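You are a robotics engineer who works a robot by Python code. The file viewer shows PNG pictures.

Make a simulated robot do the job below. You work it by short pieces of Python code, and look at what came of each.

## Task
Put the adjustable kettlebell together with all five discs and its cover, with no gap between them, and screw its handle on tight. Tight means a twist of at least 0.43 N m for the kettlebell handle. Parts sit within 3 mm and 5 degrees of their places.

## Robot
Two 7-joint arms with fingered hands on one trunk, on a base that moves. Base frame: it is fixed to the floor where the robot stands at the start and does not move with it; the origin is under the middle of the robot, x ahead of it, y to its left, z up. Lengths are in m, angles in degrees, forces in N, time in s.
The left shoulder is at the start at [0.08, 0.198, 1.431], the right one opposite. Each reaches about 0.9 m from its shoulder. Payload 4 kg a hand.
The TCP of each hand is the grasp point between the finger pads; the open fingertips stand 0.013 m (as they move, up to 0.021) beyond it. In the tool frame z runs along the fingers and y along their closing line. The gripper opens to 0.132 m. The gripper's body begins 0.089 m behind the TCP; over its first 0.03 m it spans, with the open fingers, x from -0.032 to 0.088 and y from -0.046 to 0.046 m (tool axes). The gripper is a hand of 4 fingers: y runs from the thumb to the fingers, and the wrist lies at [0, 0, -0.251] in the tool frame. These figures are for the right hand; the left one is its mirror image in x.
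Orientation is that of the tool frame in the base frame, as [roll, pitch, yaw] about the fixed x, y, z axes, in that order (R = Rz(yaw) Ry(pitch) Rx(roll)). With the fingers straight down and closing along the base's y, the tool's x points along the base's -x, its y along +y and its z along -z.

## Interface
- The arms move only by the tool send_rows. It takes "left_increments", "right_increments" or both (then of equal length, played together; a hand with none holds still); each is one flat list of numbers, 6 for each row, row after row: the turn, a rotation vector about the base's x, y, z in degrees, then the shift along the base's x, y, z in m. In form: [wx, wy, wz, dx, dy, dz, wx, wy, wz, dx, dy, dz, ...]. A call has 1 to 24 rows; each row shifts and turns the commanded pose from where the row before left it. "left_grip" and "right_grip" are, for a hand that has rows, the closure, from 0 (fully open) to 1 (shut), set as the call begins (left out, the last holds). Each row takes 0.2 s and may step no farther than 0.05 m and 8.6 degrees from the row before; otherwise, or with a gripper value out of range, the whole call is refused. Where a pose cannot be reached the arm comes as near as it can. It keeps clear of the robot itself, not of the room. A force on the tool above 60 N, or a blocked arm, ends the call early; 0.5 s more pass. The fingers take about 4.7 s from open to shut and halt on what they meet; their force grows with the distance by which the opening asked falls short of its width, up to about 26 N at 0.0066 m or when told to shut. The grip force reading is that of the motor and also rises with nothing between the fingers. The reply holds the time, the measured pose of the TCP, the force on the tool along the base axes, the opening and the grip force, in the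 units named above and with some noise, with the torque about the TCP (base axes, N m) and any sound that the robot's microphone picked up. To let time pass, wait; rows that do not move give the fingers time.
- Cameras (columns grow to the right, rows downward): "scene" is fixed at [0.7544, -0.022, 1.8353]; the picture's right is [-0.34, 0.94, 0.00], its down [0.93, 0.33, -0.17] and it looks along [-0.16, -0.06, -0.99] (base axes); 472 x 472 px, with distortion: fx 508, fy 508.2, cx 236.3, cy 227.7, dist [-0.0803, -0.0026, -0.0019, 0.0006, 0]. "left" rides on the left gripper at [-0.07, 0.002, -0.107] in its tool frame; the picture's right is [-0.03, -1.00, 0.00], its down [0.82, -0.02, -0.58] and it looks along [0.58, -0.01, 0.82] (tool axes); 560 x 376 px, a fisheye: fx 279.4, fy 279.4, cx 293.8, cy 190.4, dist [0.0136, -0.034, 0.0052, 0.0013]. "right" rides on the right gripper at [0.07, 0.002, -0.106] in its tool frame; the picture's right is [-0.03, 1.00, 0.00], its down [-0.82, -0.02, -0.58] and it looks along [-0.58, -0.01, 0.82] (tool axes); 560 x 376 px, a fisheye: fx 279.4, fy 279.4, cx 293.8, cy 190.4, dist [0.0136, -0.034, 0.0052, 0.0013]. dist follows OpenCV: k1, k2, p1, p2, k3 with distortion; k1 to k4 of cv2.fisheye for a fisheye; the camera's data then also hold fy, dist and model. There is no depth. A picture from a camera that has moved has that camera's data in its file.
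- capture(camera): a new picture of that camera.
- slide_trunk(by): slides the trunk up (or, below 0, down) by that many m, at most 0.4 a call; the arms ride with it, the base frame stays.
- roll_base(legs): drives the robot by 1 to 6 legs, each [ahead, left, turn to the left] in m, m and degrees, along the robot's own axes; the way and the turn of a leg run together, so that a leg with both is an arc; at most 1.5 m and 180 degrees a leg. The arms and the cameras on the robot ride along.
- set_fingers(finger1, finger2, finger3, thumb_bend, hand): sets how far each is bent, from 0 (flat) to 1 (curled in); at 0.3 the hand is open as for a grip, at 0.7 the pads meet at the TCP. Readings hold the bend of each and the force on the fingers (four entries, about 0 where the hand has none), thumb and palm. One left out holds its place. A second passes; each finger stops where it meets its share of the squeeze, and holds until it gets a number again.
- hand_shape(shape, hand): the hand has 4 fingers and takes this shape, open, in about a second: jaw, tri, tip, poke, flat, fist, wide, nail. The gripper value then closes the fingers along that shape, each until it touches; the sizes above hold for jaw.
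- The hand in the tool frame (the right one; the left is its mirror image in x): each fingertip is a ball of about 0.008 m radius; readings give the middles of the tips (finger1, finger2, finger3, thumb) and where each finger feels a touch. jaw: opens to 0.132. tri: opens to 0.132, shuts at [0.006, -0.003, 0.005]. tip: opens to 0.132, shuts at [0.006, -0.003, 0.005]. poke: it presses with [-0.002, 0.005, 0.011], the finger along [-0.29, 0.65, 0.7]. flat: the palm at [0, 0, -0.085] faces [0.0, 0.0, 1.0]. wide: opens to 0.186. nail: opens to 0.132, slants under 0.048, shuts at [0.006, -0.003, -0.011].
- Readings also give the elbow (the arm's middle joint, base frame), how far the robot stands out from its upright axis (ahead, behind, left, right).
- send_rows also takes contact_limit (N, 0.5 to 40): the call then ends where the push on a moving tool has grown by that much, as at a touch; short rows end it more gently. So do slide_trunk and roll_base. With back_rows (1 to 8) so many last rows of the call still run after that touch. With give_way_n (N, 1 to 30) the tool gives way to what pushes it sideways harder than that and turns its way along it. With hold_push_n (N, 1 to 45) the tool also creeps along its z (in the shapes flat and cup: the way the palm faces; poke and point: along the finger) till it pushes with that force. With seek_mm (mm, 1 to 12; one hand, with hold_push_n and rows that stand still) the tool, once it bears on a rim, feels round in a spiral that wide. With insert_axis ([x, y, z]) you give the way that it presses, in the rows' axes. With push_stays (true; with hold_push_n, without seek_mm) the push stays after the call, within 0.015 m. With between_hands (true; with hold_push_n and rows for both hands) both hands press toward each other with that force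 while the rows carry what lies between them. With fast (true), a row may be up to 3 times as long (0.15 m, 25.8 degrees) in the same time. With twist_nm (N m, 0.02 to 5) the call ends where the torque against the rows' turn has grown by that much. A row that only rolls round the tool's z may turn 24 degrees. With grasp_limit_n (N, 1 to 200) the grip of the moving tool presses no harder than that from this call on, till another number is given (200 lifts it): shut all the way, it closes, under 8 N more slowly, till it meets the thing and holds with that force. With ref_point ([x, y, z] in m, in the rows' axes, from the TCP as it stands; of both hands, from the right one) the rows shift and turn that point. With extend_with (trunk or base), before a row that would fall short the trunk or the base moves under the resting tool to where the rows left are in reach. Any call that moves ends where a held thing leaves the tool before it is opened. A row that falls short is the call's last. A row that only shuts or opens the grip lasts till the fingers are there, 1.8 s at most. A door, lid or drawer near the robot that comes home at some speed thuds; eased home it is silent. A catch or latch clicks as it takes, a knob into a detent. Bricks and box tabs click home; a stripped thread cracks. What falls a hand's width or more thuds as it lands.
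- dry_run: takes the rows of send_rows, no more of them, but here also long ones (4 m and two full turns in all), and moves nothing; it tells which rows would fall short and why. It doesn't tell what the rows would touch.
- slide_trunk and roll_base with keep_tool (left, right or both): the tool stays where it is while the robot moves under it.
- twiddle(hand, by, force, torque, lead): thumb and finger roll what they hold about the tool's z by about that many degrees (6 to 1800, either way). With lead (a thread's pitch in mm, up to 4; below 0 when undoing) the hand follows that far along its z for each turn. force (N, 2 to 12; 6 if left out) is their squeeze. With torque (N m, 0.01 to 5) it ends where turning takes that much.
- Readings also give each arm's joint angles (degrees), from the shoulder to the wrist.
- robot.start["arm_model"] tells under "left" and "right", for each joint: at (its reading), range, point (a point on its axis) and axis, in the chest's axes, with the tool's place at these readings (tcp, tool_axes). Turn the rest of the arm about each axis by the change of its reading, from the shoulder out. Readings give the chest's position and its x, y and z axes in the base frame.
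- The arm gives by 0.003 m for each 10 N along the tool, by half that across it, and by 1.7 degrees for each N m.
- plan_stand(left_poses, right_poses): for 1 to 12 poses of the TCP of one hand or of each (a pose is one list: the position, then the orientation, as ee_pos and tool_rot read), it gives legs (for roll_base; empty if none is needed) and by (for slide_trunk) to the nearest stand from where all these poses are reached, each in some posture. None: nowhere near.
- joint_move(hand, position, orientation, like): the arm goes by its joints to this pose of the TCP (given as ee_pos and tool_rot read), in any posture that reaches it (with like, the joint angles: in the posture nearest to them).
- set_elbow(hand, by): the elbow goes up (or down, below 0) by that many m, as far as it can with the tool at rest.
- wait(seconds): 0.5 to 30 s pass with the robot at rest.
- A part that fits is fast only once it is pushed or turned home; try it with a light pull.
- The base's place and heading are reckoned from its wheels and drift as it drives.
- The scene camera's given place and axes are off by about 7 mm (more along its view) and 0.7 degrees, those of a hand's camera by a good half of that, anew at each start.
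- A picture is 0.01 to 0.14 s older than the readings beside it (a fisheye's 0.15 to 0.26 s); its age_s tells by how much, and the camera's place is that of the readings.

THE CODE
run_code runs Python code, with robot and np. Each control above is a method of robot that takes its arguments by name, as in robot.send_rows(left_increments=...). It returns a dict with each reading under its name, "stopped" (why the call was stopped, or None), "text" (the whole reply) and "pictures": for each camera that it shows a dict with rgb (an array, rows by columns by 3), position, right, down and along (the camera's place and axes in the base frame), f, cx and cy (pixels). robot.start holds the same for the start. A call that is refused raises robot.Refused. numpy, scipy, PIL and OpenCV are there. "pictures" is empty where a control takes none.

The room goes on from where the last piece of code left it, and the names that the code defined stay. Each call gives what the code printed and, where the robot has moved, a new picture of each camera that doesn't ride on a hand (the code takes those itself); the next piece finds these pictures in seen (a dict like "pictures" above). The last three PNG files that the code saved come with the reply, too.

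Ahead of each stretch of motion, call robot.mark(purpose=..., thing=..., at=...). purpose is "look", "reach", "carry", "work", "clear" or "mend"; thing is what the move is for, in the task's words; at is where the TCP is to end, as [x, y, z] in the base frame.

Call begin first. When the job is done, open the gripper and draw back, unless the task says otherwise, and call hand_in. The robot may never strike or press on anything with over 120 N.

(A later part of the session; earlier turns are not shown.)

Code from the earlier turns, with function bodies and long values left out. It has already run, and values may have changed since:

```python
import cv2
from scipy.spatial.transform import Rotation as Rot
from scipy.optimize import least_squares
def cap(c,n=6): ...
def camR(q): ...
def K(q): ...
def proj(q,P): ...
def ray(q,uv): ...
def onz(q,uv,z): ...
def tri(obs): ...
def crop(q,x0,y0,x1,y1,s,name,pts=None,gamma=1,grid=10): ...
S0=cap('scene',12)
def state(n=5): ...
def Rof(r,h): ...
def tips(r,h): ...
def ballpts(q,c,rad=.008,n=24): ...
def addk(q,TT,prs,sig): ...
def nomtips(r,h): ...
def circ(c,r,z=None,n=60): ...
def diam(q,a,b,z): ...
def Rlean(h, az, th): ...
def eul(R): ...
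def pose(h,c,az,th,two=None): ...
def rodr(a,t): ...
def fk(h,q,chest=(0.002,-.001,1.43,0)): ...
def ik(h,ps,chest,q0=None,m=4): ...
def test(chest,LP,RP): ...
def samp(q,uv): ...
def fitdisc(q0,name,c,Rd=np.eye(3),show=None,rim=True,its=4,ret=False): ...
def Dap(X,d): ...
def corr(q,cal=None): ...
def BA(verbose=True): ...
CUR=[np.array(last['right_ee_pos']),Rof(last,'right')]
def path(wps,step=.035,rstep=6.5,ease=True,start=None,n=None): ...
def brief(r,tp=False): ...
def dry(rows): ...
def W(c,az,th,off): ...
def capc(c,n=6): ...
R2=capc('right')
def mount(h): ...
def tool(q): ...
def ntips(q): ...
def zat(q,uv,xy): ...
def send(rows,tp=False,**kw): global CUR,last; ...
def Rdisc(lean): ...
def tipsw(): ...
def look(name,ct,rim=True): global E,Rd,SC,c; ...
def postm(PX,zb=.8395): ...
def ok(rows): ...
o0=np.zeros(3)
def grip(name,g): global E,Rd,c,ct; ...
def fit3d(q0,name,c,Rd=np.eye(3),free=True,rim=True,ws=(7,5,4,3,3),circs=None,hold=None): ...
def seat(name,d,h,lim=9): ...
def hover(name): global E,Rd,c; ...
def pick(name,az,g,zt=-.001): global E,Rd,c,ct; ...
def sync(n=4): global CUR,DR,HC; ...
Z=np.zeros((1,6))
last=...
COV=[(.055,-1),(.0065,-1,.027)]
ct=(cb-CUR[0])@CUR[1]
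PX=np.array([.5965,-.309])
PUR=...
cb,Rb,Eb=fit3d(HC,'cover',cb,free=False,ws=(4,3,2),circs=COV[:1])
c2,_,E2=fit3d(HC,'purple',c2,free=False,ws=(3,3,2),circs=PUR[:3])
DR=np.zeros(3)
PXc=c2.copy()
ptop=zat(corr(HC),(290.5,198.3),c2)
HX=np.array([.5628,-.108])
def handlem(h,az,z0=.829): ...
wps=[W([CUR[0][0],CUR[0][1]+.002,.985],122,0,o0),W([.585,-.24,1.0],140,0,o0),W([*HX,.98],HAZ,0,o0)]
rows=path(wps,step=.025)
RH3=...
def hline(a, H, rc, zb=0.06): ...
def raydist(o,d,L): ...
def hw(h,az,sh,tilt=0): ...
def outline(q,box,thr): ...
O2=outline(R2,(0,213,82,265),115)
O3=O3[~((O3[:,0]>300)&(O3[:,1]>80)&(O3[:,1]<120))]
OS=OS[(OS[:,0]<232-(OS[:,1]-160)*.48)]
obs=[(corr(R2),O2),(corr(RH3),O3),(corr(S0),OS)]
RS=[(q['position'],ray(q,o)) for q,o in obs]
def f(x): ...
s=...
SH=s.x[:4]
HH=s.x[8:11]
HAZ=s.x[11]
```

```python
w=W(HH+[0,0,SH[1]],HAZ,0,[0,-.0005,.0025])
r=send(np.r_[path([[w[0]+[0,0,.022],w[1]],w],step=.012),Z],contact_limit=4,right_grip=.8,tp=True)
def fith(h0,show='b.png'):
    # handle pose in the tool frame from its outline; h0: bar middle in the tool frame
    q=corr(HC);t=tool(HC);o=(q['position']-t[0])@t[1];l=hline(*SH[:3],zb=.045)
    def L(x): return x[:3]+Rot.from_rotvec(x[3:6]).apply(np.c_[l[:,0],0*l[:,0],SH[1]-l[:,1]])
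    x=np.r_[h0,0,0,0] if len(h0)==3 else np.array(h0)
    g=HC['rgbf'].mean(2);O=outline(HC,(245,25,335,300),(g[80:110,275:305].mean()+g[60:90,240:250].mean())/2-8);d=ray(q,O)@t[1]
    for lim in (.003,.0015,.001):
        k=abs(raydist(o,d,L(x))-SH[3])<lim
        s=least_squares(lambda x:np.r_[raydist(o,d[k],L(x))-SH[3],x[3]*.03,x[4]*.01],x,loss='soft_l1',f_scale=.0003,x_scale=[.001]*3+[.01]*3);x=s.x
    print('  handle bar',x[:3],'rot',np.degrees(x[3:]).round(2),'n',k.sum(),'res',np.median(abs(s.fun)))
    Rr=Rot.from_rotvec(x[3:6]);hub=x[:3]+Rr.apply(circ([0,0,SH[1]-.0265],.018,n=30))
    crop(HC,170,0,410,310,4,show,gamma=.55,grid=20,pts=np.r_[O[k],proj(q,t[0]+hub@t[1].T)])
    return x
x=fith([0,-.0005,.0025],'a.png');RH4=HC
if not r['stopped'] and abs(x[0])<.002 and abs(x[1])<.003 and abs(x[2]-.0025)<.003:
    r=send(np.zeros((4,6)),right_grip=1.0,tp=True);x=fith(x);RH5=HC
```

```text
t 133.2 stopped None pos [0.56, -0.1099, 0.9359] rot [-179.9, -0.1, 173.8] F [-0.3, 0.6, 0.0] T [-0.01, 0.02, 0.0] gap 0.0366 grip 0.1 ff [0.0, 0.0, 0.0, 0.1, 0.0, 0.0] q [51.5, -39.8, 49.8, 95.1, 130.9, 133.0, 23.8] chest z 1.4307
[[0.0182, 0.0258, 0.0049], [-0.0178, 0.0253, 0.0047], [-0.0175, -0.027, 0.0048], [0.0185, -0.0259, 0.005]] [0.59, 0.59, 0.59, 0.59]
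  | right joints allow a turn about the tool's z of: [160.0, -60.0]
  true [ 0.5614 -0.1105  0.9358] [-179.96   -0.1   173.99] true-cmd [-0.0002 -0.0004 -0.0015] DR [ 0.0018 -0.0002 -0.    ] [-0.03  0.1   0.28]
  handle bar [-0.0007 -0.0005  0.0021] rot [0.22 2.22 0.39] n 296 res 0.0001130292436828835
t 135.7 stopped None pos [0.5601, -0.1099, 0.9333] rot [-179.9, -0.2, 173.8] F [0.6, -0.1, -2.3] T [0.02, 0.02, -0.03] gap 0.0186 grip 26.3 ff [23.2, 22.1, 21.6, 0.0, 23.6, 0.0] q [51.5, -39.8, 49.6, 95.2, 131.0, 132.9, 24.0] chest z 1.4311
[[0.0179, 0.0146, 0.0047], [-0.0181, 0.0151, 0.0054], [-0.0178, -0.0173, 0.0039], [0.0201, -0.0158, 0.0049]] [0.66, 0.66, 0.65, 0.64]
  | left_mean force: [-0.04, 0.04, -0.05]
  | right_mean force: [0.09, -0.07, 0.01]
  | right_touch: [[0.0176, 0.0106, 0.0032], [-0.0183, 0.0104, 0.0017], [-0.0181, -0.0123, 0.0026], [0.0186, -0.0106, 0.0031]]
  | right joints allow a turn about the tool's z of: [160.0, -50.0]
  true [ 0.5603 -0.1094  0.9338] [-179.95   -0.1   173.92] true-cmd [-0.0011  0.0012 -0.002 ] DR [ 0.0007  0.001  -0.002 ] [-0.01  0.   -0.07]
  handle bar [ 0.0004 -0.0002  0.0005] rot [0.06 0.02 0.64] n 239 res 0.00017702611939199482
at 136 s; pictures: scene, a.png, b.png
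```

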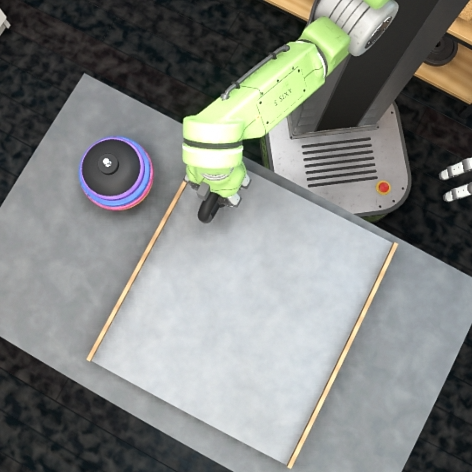

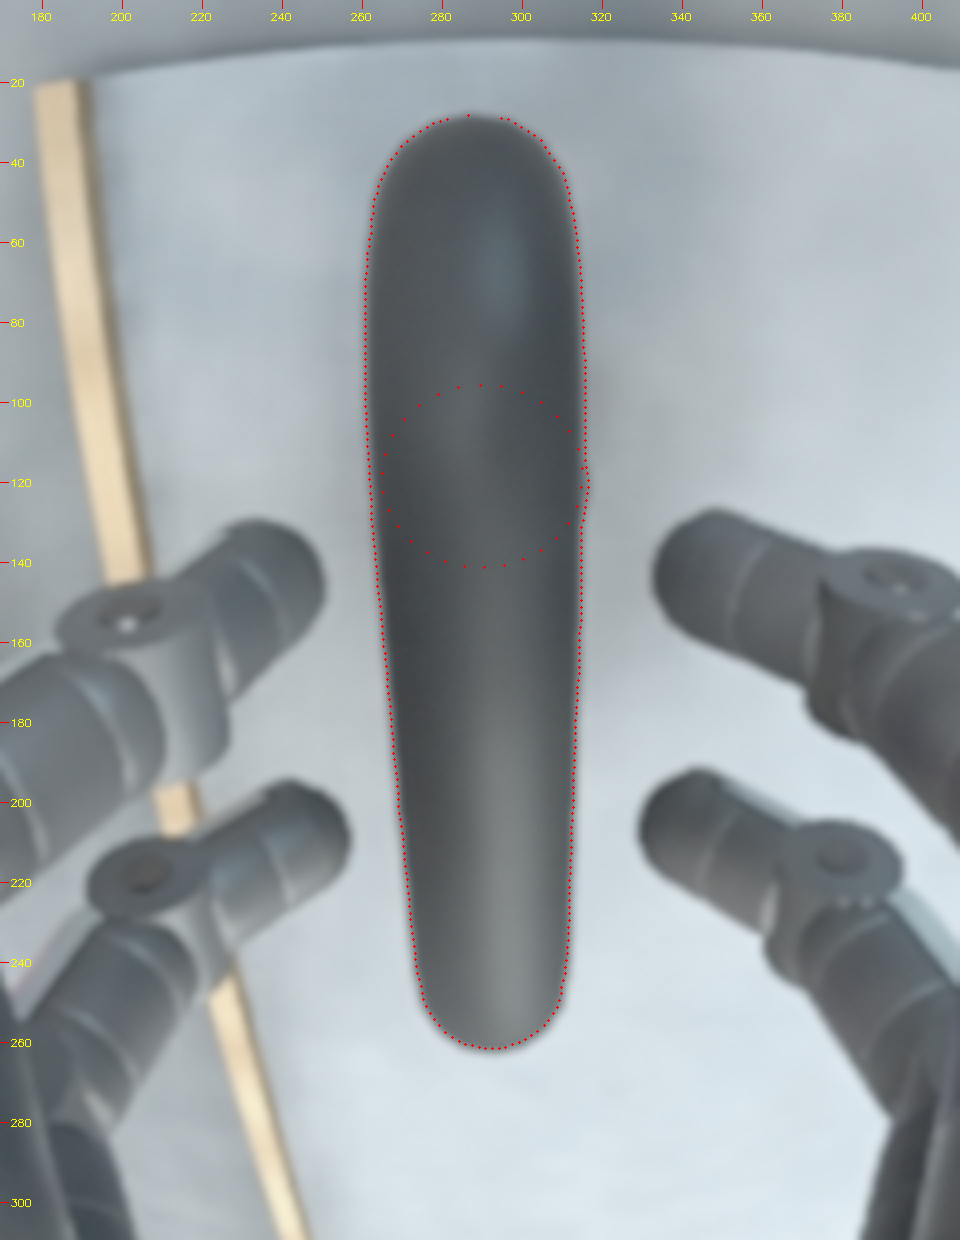

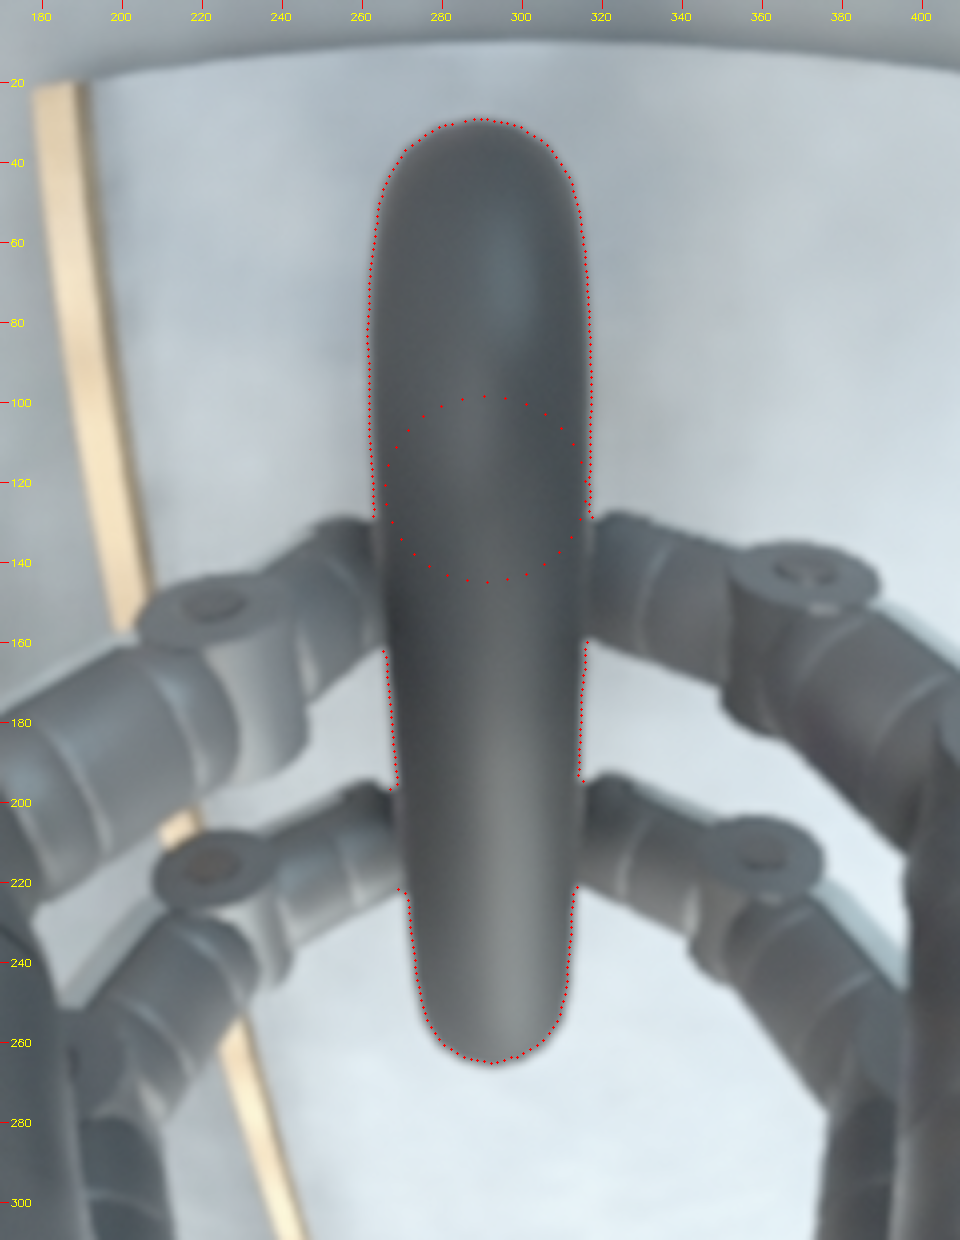

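```python
hb=np.array([.0004,-.0003,.1046]);PX=np.array([.5964,-.3098])
wps=[W([.562,-.112,.86],182,0,hb),W([.574,-.175,.945],225,0,hb),W([.59,-.265,.98],280,0,hb),W([*PX,.974],310,0,hb)]
rows=path(wps,step=.022,rstep=7.2);print(np.linalg.norm(rows[:,:3],axis=1).max())
if len(rows)<=24 and ok(rows):
    robot.mark(purpose='carry',thing='handle',at=[*PX,1.06])
    r=send(np.r_[rows,Z,Z][:24],tp=True);SC=capc('scene',8)
    x=fith(x,'a.png')
    c2,_,E2=fit3d(HC,'purple',[*PX,.9208],free=False,ws=(4,3,2),circs=PUR[:3]+[(.055,-1,.004)])
    hubw=CUR[0]+CUR[1]@hb;print('hub',hubw,'cmd frame post',PXc+DR)
    crop(HC,200,20,380,200,6,'b.png',grid=20,gamma=.7,pts=E2)
    crop(SC,55,105,175,225,9,'c.png',gamma=.55)
```

```text
7.354778891251168
23 every row is in reach
t 141.5 stopped None pos [0.5947, -0.3104, 1.0802] rot [180.0, 0.0, -50.4] F [-0.7, 0.4, -8.7] T [0.01, -0.01, -0.02] gap 0.0186 grip 25.7 ff [23.0, 22.3, 21.5, 0.0, 23.9, 0.1] q [76.1, -20.5, 90.9, 42.5, 119.7, 148.0, -147.6] chest z 1.4289
[[0.0187, 0.0149, 0.0052], [-0.0181, 0.0151, 0.0054], [-0.0178, -0.0173, 0.0039], [0.0201, -0.0158, 0.0049]] [0.66, 0.66, 0.65, 0.64]
  | right_touch: [[0.0184, 0.0105, 0.003], [-0.0184, 0.0096, 0.0022], [-0.0178, -0.0119, 0.003], [0.0188, -0.0109, 0.0039]]
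  | right joints allow a turn about the tool's z of: [330.0, -20.0]
  true [ 0.595  -0.3104  1.0823] [179.91   0.1  -50.36] true-cmd [-0.0009 -0.0007  0.0037] DR [-0.0003  0.0004  0.0017] [ 0.02  0.13 -0.36]
  handle bar [-0.0008 -0.0001 -0.0001] rot [ 0.53 -0.34  1.14] n 207 res 0.000144850431670885
  3d purple [ 0.5941 -0.309   0.9167] normal [-0. -0.  1.] bias 0.14 n 221 res 0.53 in tool [-0.0013 -0.0004  0.1657] lean [0.1  0.09]
hub [ 0.5952 -0.3105  0.9777] cmd frame post [ 0.596  -0.3105  0.9197]
at 142 s; pictures: scene, a.png, b.png, c.png
```

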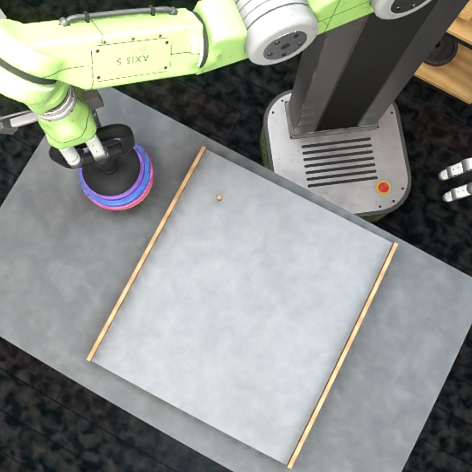

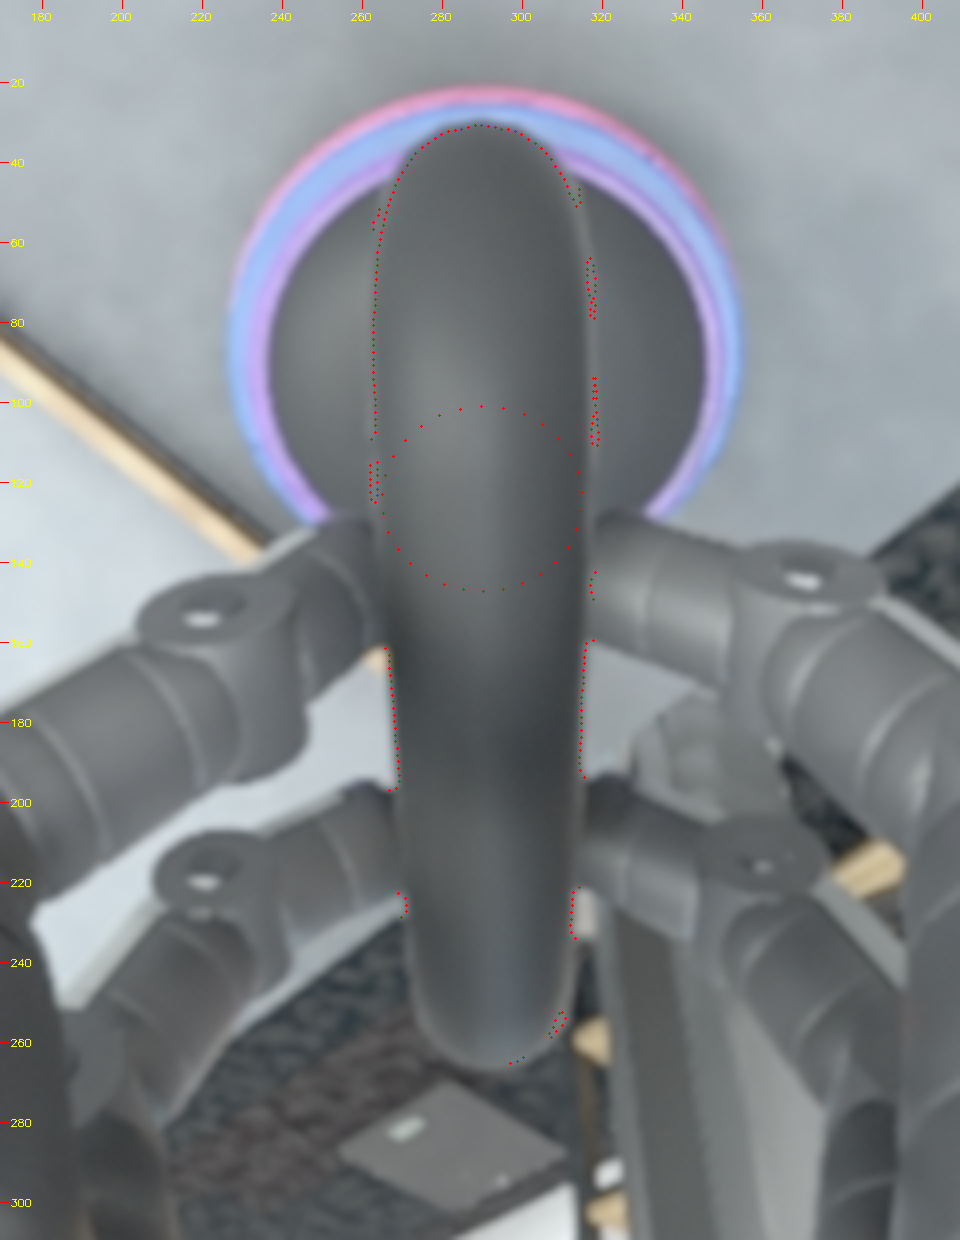

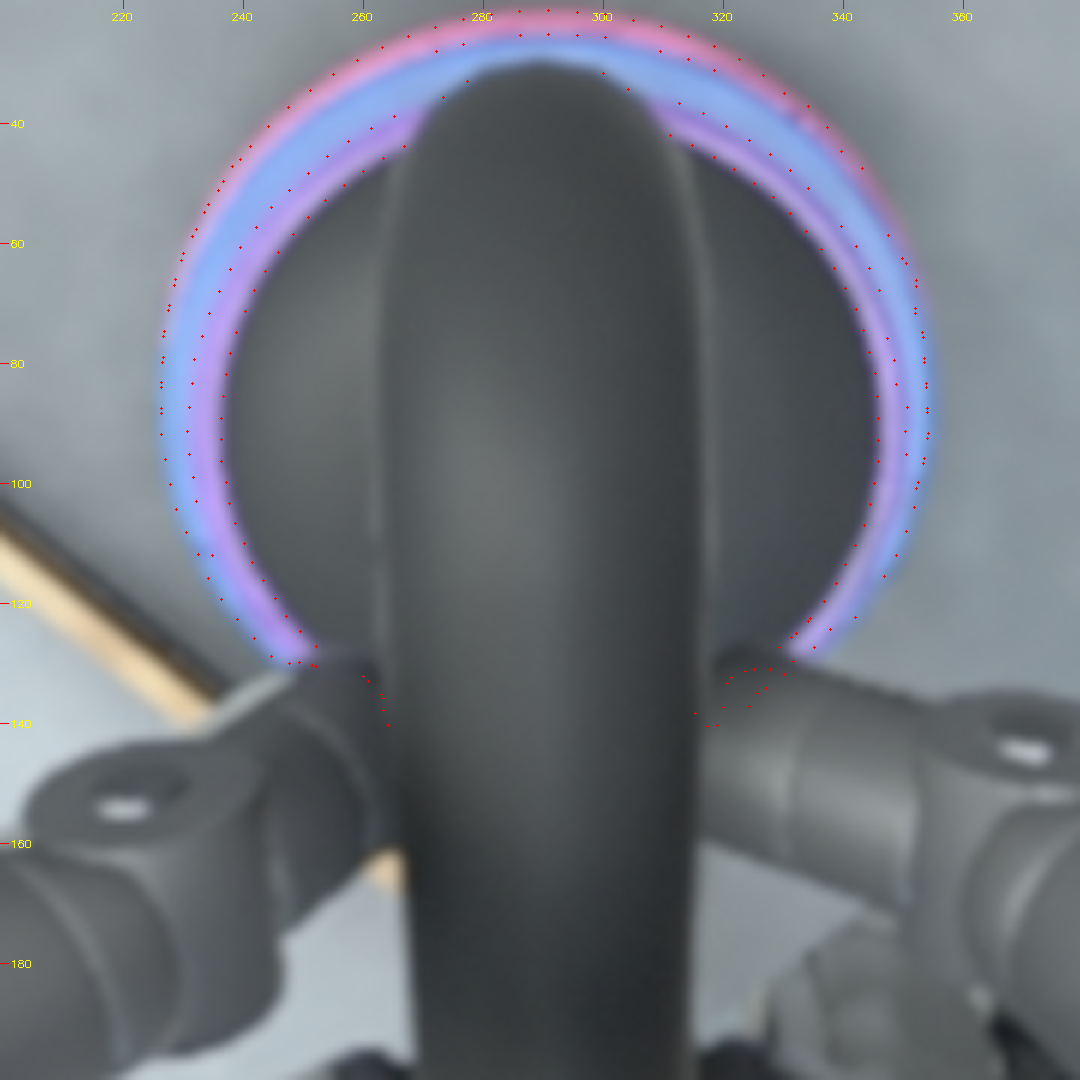

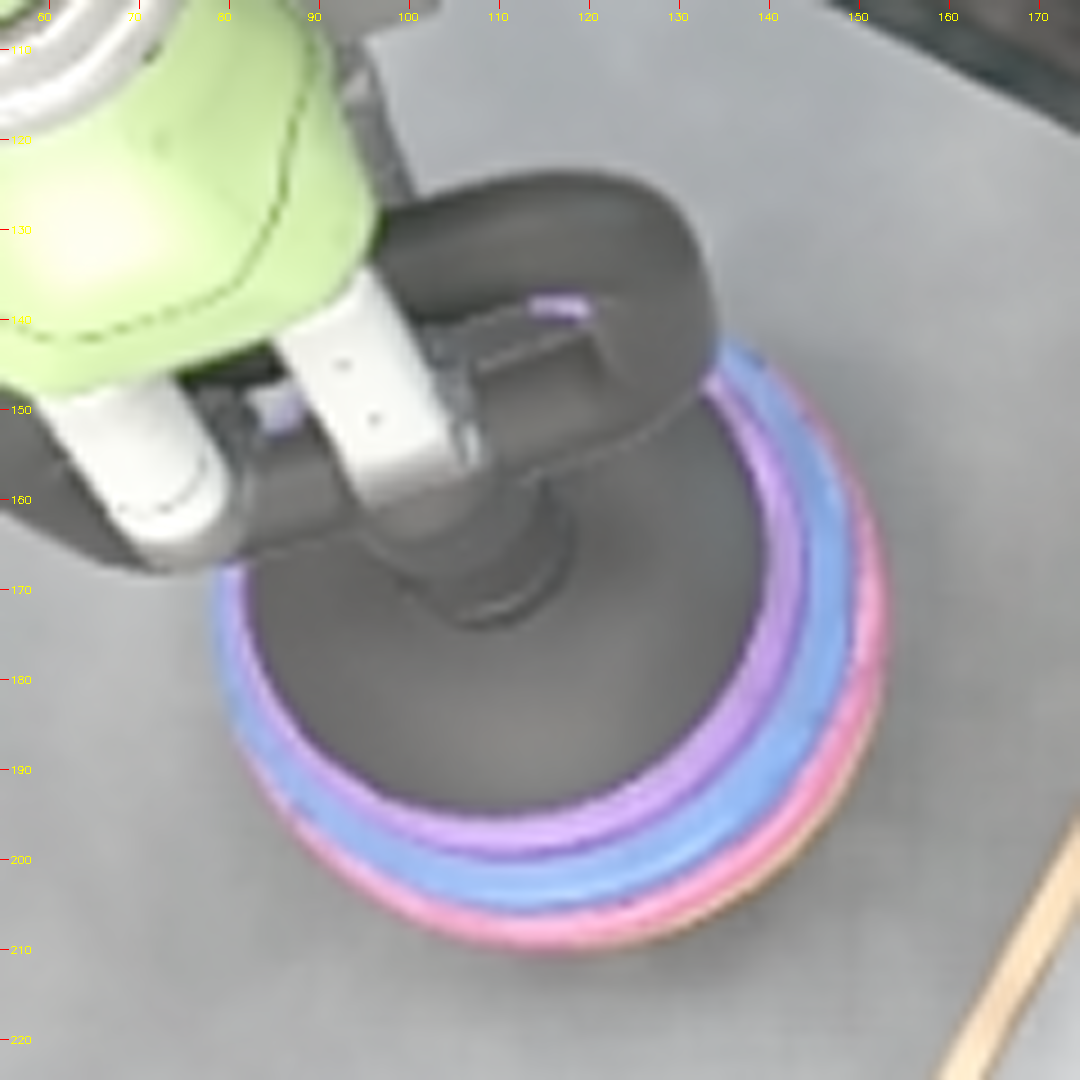

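```python
DR=np.zeros(3);z_start=CUR[0][2];zr=last['right_ee_pos'][2]
d=CUR[1]@[-.0006,.0001,0]
rows=[[0,0,0,d[0],d[1],-.004]]+[[0,0,0,0,0,-.004]]*2+[[0,0,0,0,0,-.002]]*9
r=send(rows,contact_limit=8,tp=True);SC=capc('scene',8)
print('went down',z_start-CUR[0][2],zr-r['right_ee_pos'][2])
STK=PUR[:3]+[(.055,-1,.004)]
def lookh():
    global x,c2,SC
    x=fith(x,'a.png');SC=capc('scene',8)
    c2,_,E2=fit3d(HC,'purple',[*CUR[0][:2],.918],free=False,ws=(4,3,2),circs=STK)
    crop(SC,55,105,175,225,8,'c.png',gamma=.55)
lookh()
```

```text
t 144.2 stopped stopped in row 11 (right hand): the force on the tool changed by as much as was asked; the commanded pose now lies on the row's line, as far along as the tool got pos [0.596, -0.3102, 1.06] rot [180.0, 0.0, -50.4] F [0.4, 0.3, -7.3] T [-0.07, -0.08, -0.02] gap 0.0185 grip 25.7 ff [23.5, 23.4, 23.5, 0.0, 24.1, 0.0] q [76.1, -20.2, 86.5, 45.1, 122.4, 144.7, -145.0] chest z 1.4288
[[0.0189, 0.0148, 0.0042], [-0.0181, 0.0151, 0.0054], [-0.017, -0.0161, 0.0042], [0.0201, -0.0158, 0.0049]] [0.66, 0.66, 0.66, 0.64]
  | right_touch: [[0.0185, 0.0109, 0.0033], [-0.018, 0.0101, 0.0027], [-0.0182, -0.0119, 0.0029], [0.0188, -0.0106, 0.0036]]
  | right joints allow a turn about the tool's z of: [330.0, -30.0]
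  | stopped in row 11 (right hand): the force on the tool changed by as much as was asked; the commanded pose now lies on the row's line, as far along as the tool got
  true [ 0.5966 -0.3103  1.0605] [179.95   0.06 -50.43] true-cmd [ 0.002  -0.0003  0.0082] DR [ 0.002  -0.0003  0.0082] [-0.   -0.06 -0.08]
went down 0.021843038267586712 0.020199999999999996
  handle bar [-0.0015  0.0001  0.0004] rot [0.51 0.32 1.11] n 239 res 0.0001696757598736616
  3d purple [ 0.5965 -0.3101  0.9167] normal [-0. -0.  1.] bias 0.1 n 235 res 0.55 in tool [-0.0001 -0.0002  0.1438] lean [0.06 0.05]
at 144 s; pictures: scene, a.png, c.png
```

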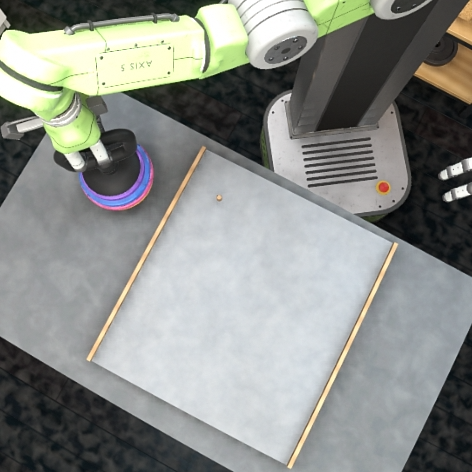

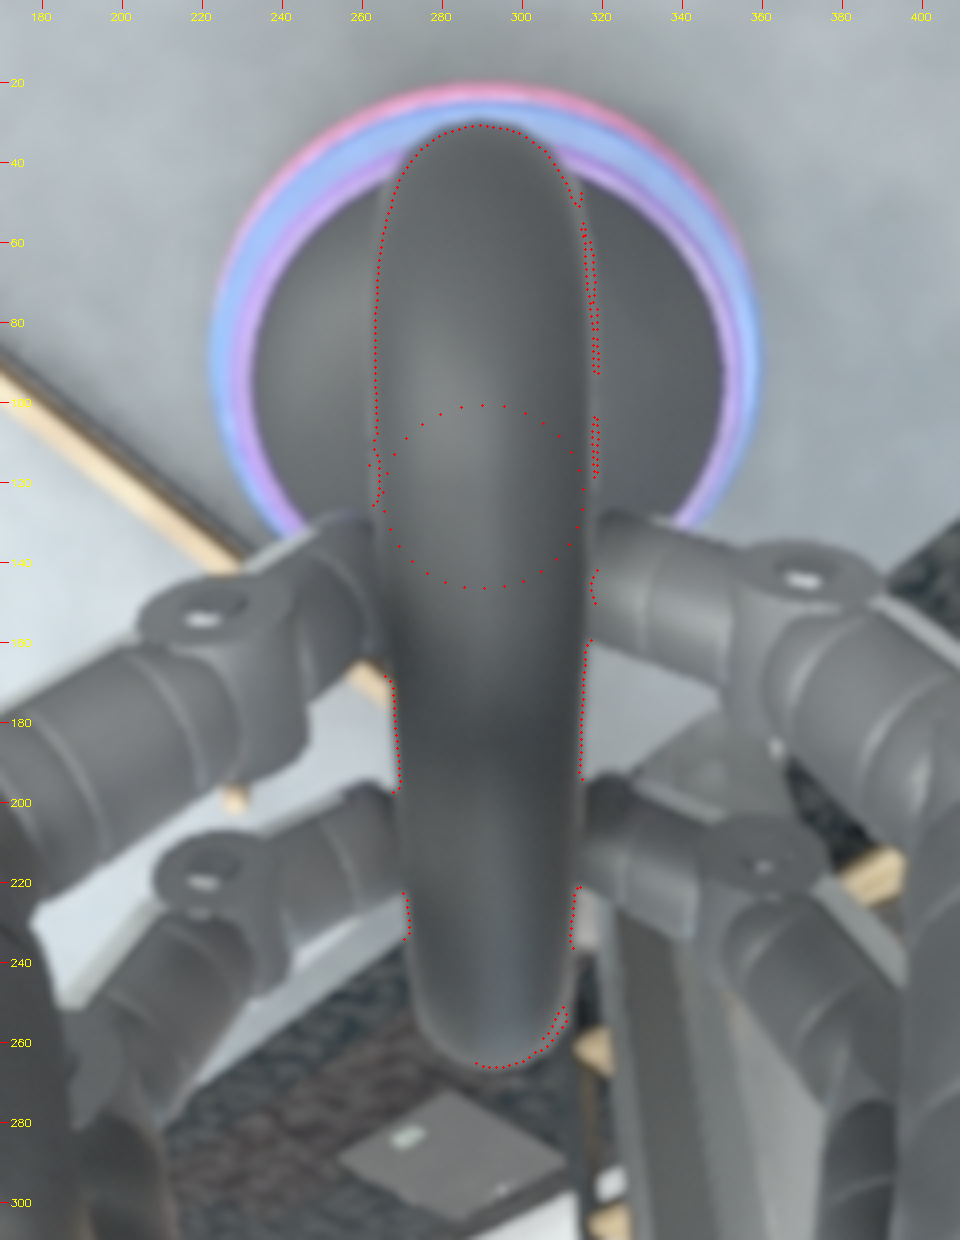

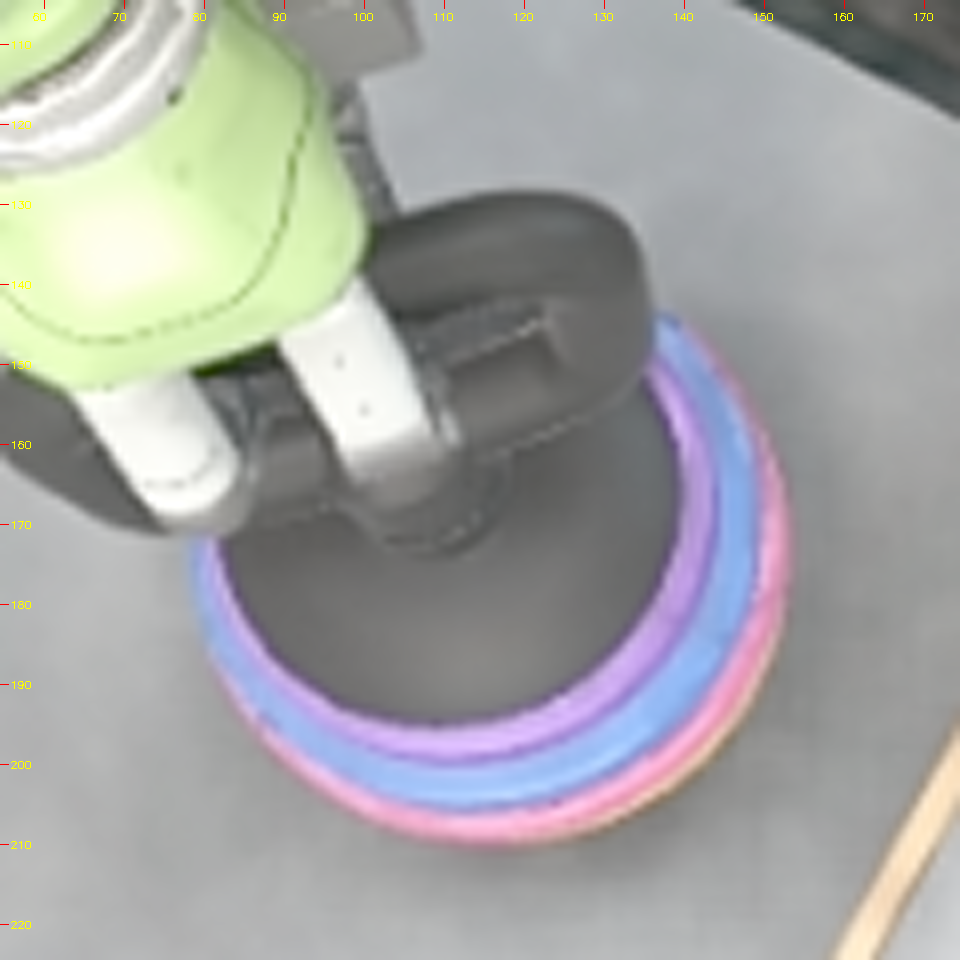

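```python
robot.mark(purpose='work',thing='handle',at=[*CUR[0][:2],1.056])
DR=np.zeros(3);z_thr=(CUR[0][2],last['right_ee_pos'][2])
rows=[[0,0,-8,0,0,0]]+[[0,0,-14,0,0,0]]*22
r=send(rows,hold_push_n=5,twist_nm=.3,tp=True);lookh()
```

```text
t 149.3 stopped None pos [0.5968, -0.3102, 1.0584] rot [-179.8, -0.1, -6.3] F [1.6, -1.7, -5.1] T [-0.06, -0.1, 0.07] gap 0.0185 grip 26.2 ff [23.7, 23.7, 22.8, 0.0, 24.5, 0.0] q [76.3, -12.6, 68.0, 62.9, 105.1, 164.9, 153.3] chest z 1.4289
[[0.0189, 0.0148, 0.0042], [-0.0181, 0.0151, 0.0054], [-0.017, -0.0161, 0.0042], [0.0201, -0.0158, 0.0049]] [0.66, 0.66, 0.66, 0.64]
  | right_touch: [[0.0179, 0.0111, 0.0024], [-0.0177, 0.0097, 0.0028], [-0.018, -0.0119, 0.003], [0.0187, -0.0112, 0.0025]]
  | right joints allow a turn about the tool's z of: [10.0, -350.0]
  true [ 0.5972 -0.3096  1.0593] [-179.86   -0.06   -6.31] true-cmd [ 0.0006  0.0007 -0.0011] DR [ 0.0006  0.0007 -0.0011] [ 0.18 -0.14  0.12]
  handle bar [-0.004  -0.      0.0003] rot [-0.29  2.55  0.57] n 258 res 0.0002755348493643315
  3d purple [ 0.5971 -0.3099  0.9176] normal [-0. -0.  1.] bias 0.2 n 221 res 0.57 in tool [-0.0002  0.0006  0.1417] lean [-0.06 -0.14]
at 149 s; pictures: scene, a.png, c.png
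```

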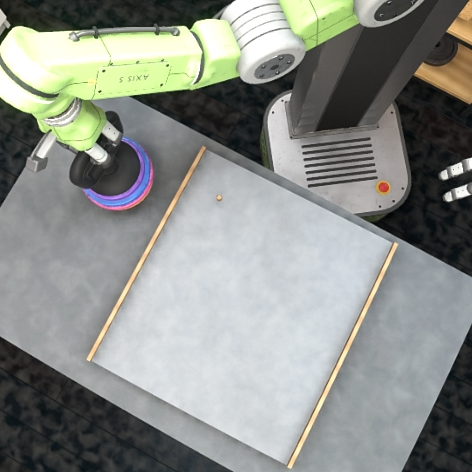

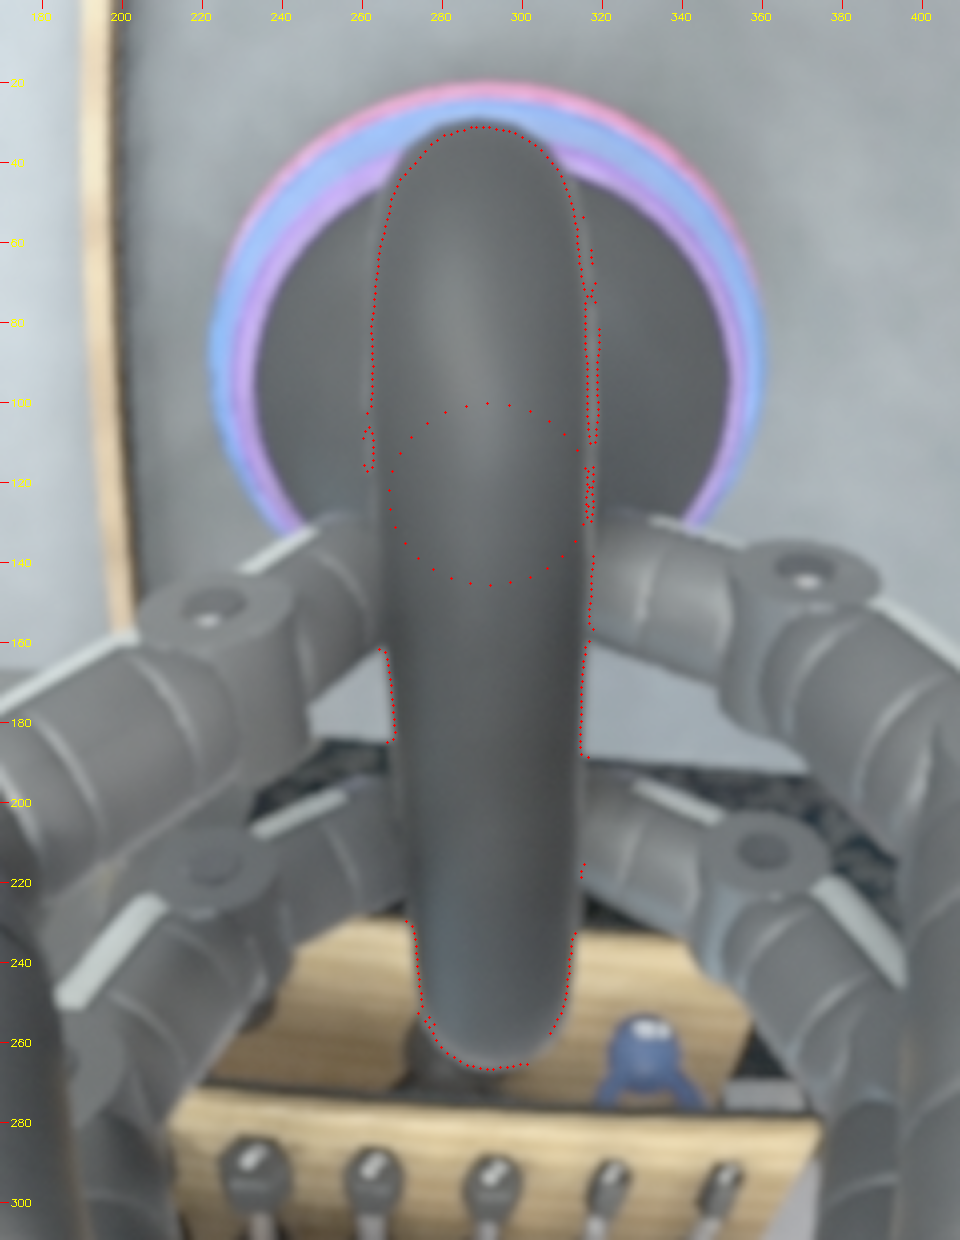

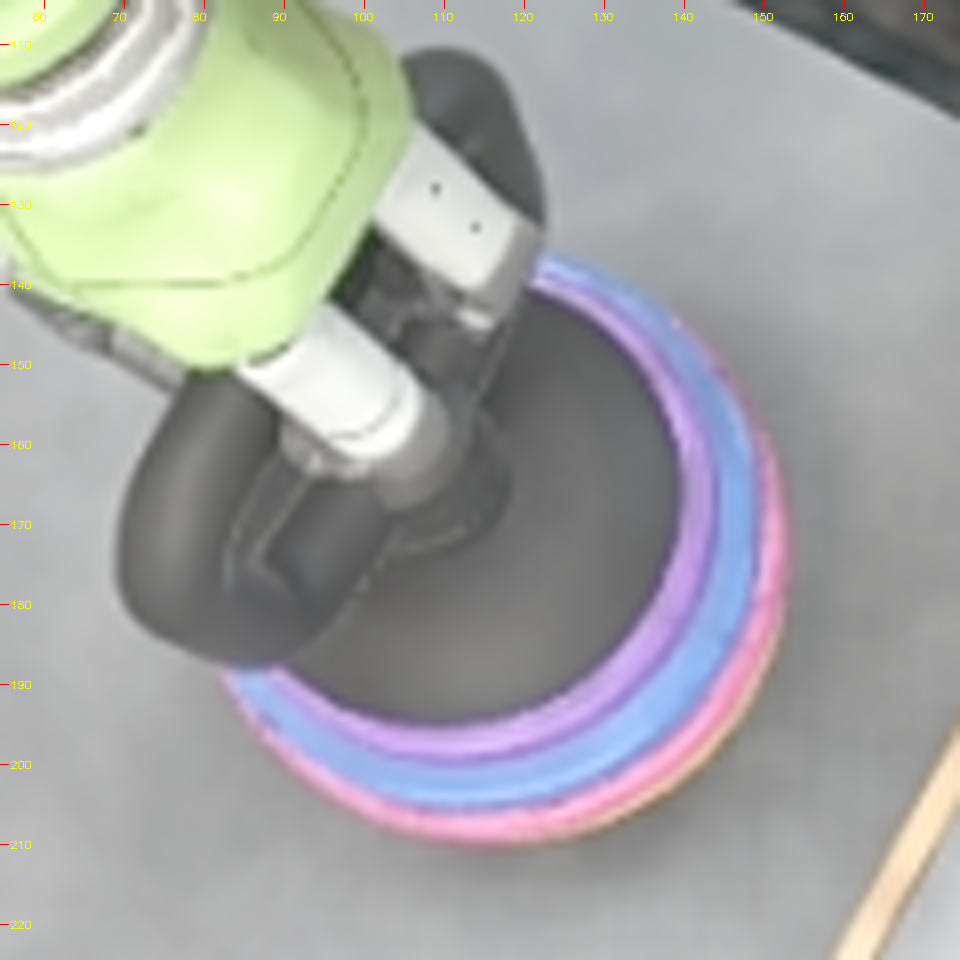

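```python
def rewind(dxy=(0,0)):
    rows=[[0]*6,[0,0,2,0,0,.012],[0,0,6,0,0,.013],[0,0,8,0,0,.009]]+[[0,0,148/8,0,0,0]]*8+[[0,0,8,dxy[0],dxy[1],-.009],[0,0,6,0,0,-.013],[0,0,2,0,0,-.011],[0]*6]
    if ok(rows): return send(rows,right_grip=.72,tp=True)
robot.mark(purpose='work',thing='handle',at=CUR[0].tolist())
r=rewind();x=np.array([0,0,.002,0,0,0]);lookh()
```

```text
16 every row is in reach
t 154.5 stopped None pos [0.595, -0.31, 1.0579] rot [-179.7, 0.0, 173.6] F [1.0, 0.6, 1.0] T [-0.01, 0.01, 0.03] gap 0.0516 grip 0.0 ff [0.0, 0.1, 0.0, 0.0, 0.1, 0.0] q [76.2, -22.4, 92.4, 38.7, 126.8, 138.9, -4.7] chest z 1.4253
[[0.0179, 0.0338, 0.005], [-0.0183, 0.0341, 0.0047], [-0.0176, -0.0324, 0.0047], [0.0193, -0.0345, 0.0049]] [0.55, 0.54, 0.55, 0.55]
  | right joints allow a turn about the tool's z of: [190.0, -170.0]
  true [ 0.595  -0.3105  1.0584] [-179.74    0.13  173.73] true-cmd [-0.0022 -0.0009 -0.002 ] DR [-0.0016 -0.0002 -0.0031] [-0.14 -0.18  0.05]
  handle bar [-0.0034  0.0007  0.0076] rot [4.96 3.78 0.52] n 188 res 8.112314399172545e-05
  3d purple [ 0.5963 -0.3108  0.9172] normal [ 0. -0.  1.] bias 0.35 n 226 res 0.38 in tool [-0.001   0.0005  0.1412] lean [ 0.13 -0.26]
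at 155 s; pictures: scene, a.png, c.png
```

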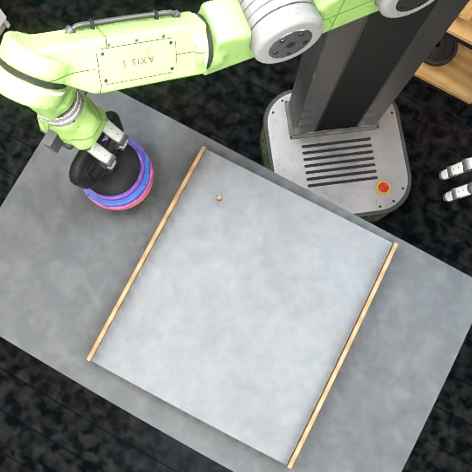

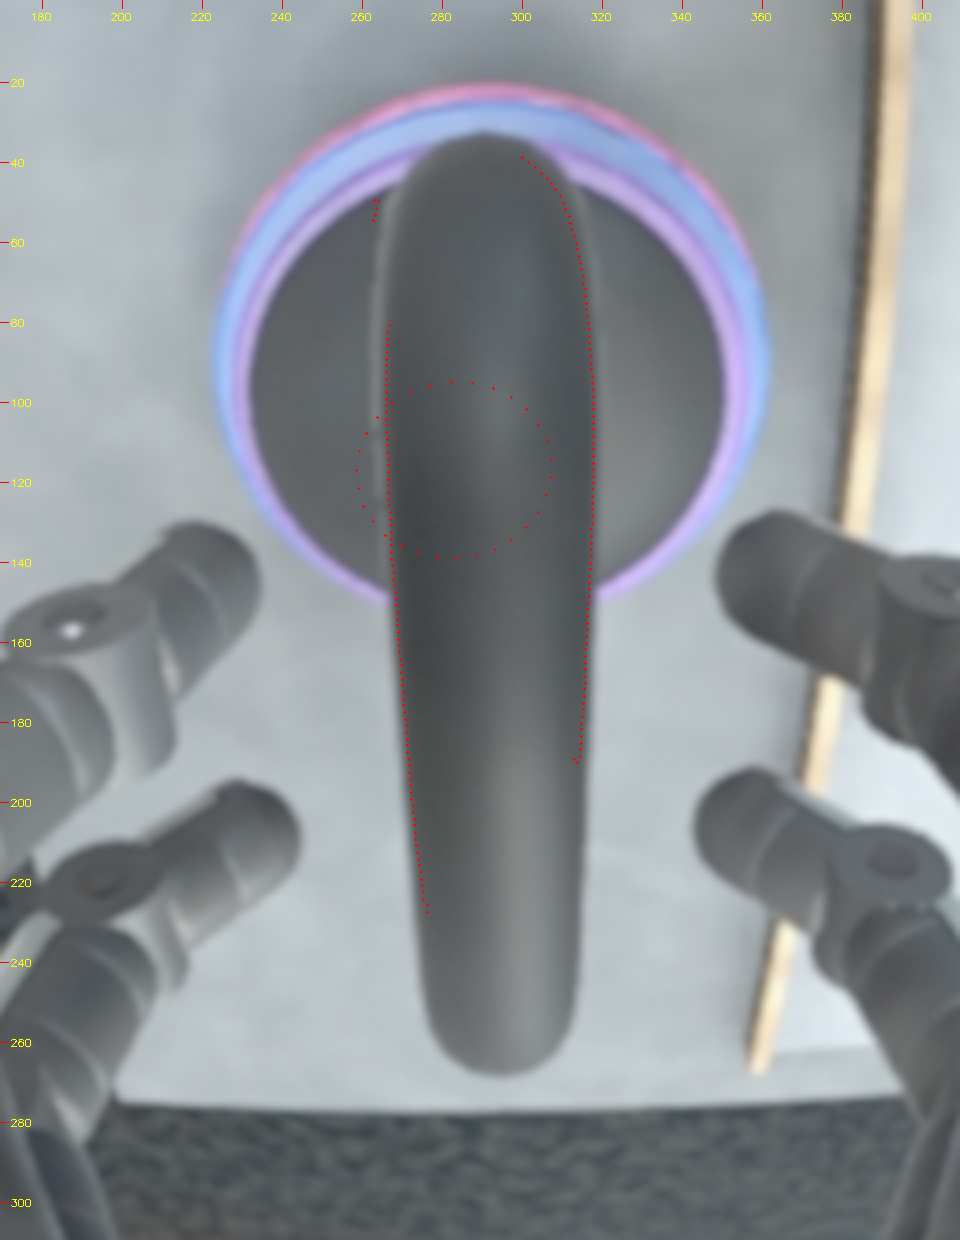

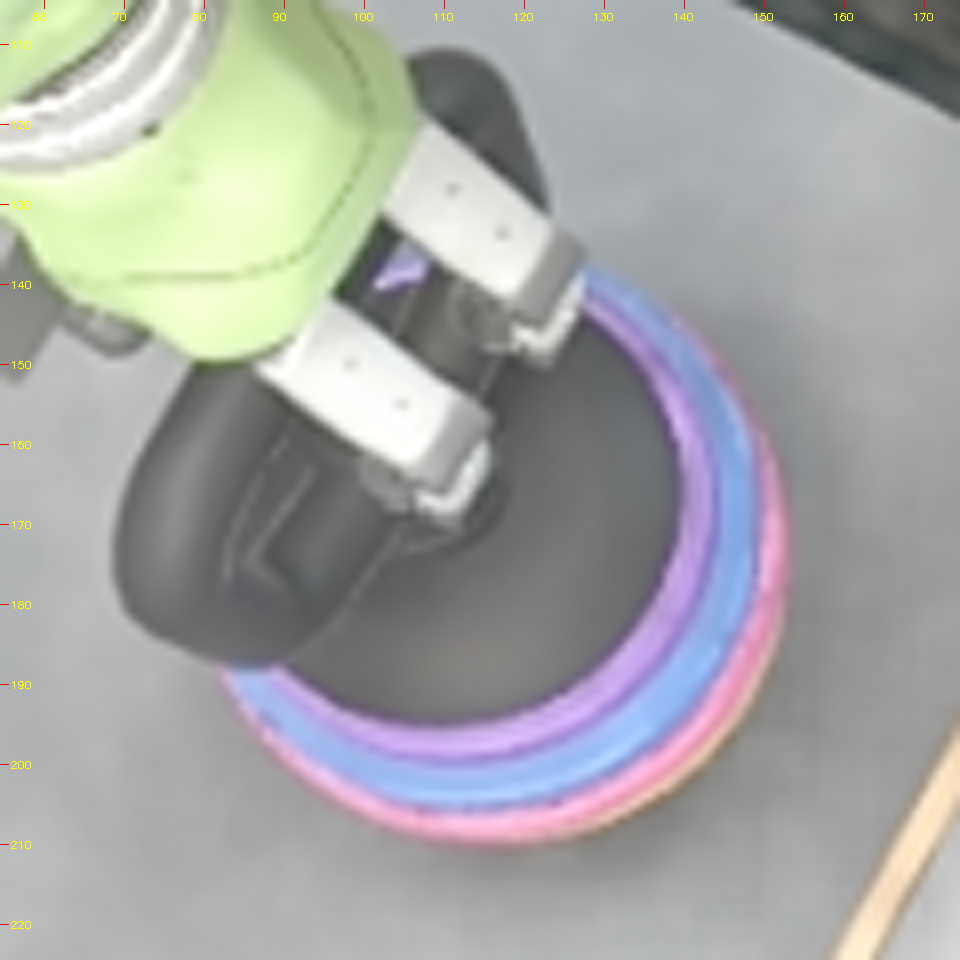

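```python
def lookh():
    global c2,SC
    SC=capc('scene',8)
    c2,_,E2=fit3d(HC,'purple',[*CUR[0][:2],.918],free=False,ws=(4,3,2),circs=STK)
    crop(HC,170,0,410,310,2,'a.png',gamma=.55,grid=20);crop(SC,55,105,175,225,5,'c.png',gamma=.55)
r=send([[0,0,0,.001,.0003,0]]+[[0]*6]*4,right_grip=1.0)
r=send([[0,0,-12,0,0,0]]*15,hold_push_n=4,twist_nm=.3,tp=True);lookh()
```

```text
t 156.1 stopped None pos [0.5951, -0.3093, 1.0584] rot [-179.7, 0.0, 173.6] F [0.3, -0.3, -0.1] T [-0.04, 0.03, -0.01] gap 0.0187 grip 4.3 ff [0.6, 0.9, 1.2, 0.0, 0.6, 0.0] q [76.1, -22.3, 92.4, 38.6, 126.7, 139.0, -4.6] chest z 1.4253
  | left_mean force: [0.1, 0.02, -0.23]
  | right_mean force: [-0.11, -0.08, -0.2]
  | right_touch: [[0.0174, 0.0113, 0.0026], [-0.0185, 0.0103, 0.003], [-0.0179, -0.0114, 0.002], [0.0192, -0.0109, 0.0028]]
  | right joints allow a turn about the tool's z of: [190.0, -170.0]
  true [ 0.5964 -0.3098  1.0578] [-179.81    0.19  173.64] true-cmd [ 0.0004  0.0004 -0.0005] DR [-0.0012  0.0002 -0.0036] [ 0.06 -0.07 -0.1 ]
t 159.7 stopped None pos [0.5967, -0.3095, 1.04] rot [-179.9, 0.2, -6.6] F [0.7, 3.1, -0.3] T [-0.01, 0.03, 0.09] gap 0.0098 grip 0.1 ff [0.1, 0.0, 0.0, 0.0, 0.0, 0.1] q [76.0, -10.3, 60.5, 68.0, 104.9, 164.9, 153.6] chest z 1.4271
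[[0.018, 0.0048, 0.0008], [-0.0179, 0.0044, 0.0013], [-0.0182, -0.0048, 0.0006], [0.0193, -0.0047, 0.0023]] [0.72, 0.72, 0.73, 0.68]
  | right joints allow a turn about the tool's z of: [10.0, -350.0]
  true [ 0.5961 -0.308   1.0398] [-179.89    0.23   -6.37] true-cmd [-0.0003  0.0018 -0.018 ] DR [-0.0015  0.002  -0.0217] [-0.07  0.05 -0.01]
  3d purple [ 0.5959 -0.3099  0.9184] normal [-0. -0.  1.] bias -0.13 n 210 res 0.56 in tool [0.0005 0.0022 0.1214] lean [ 0.23 -0.11]
at 160 s; pictures: scene, a.png, c.png
```

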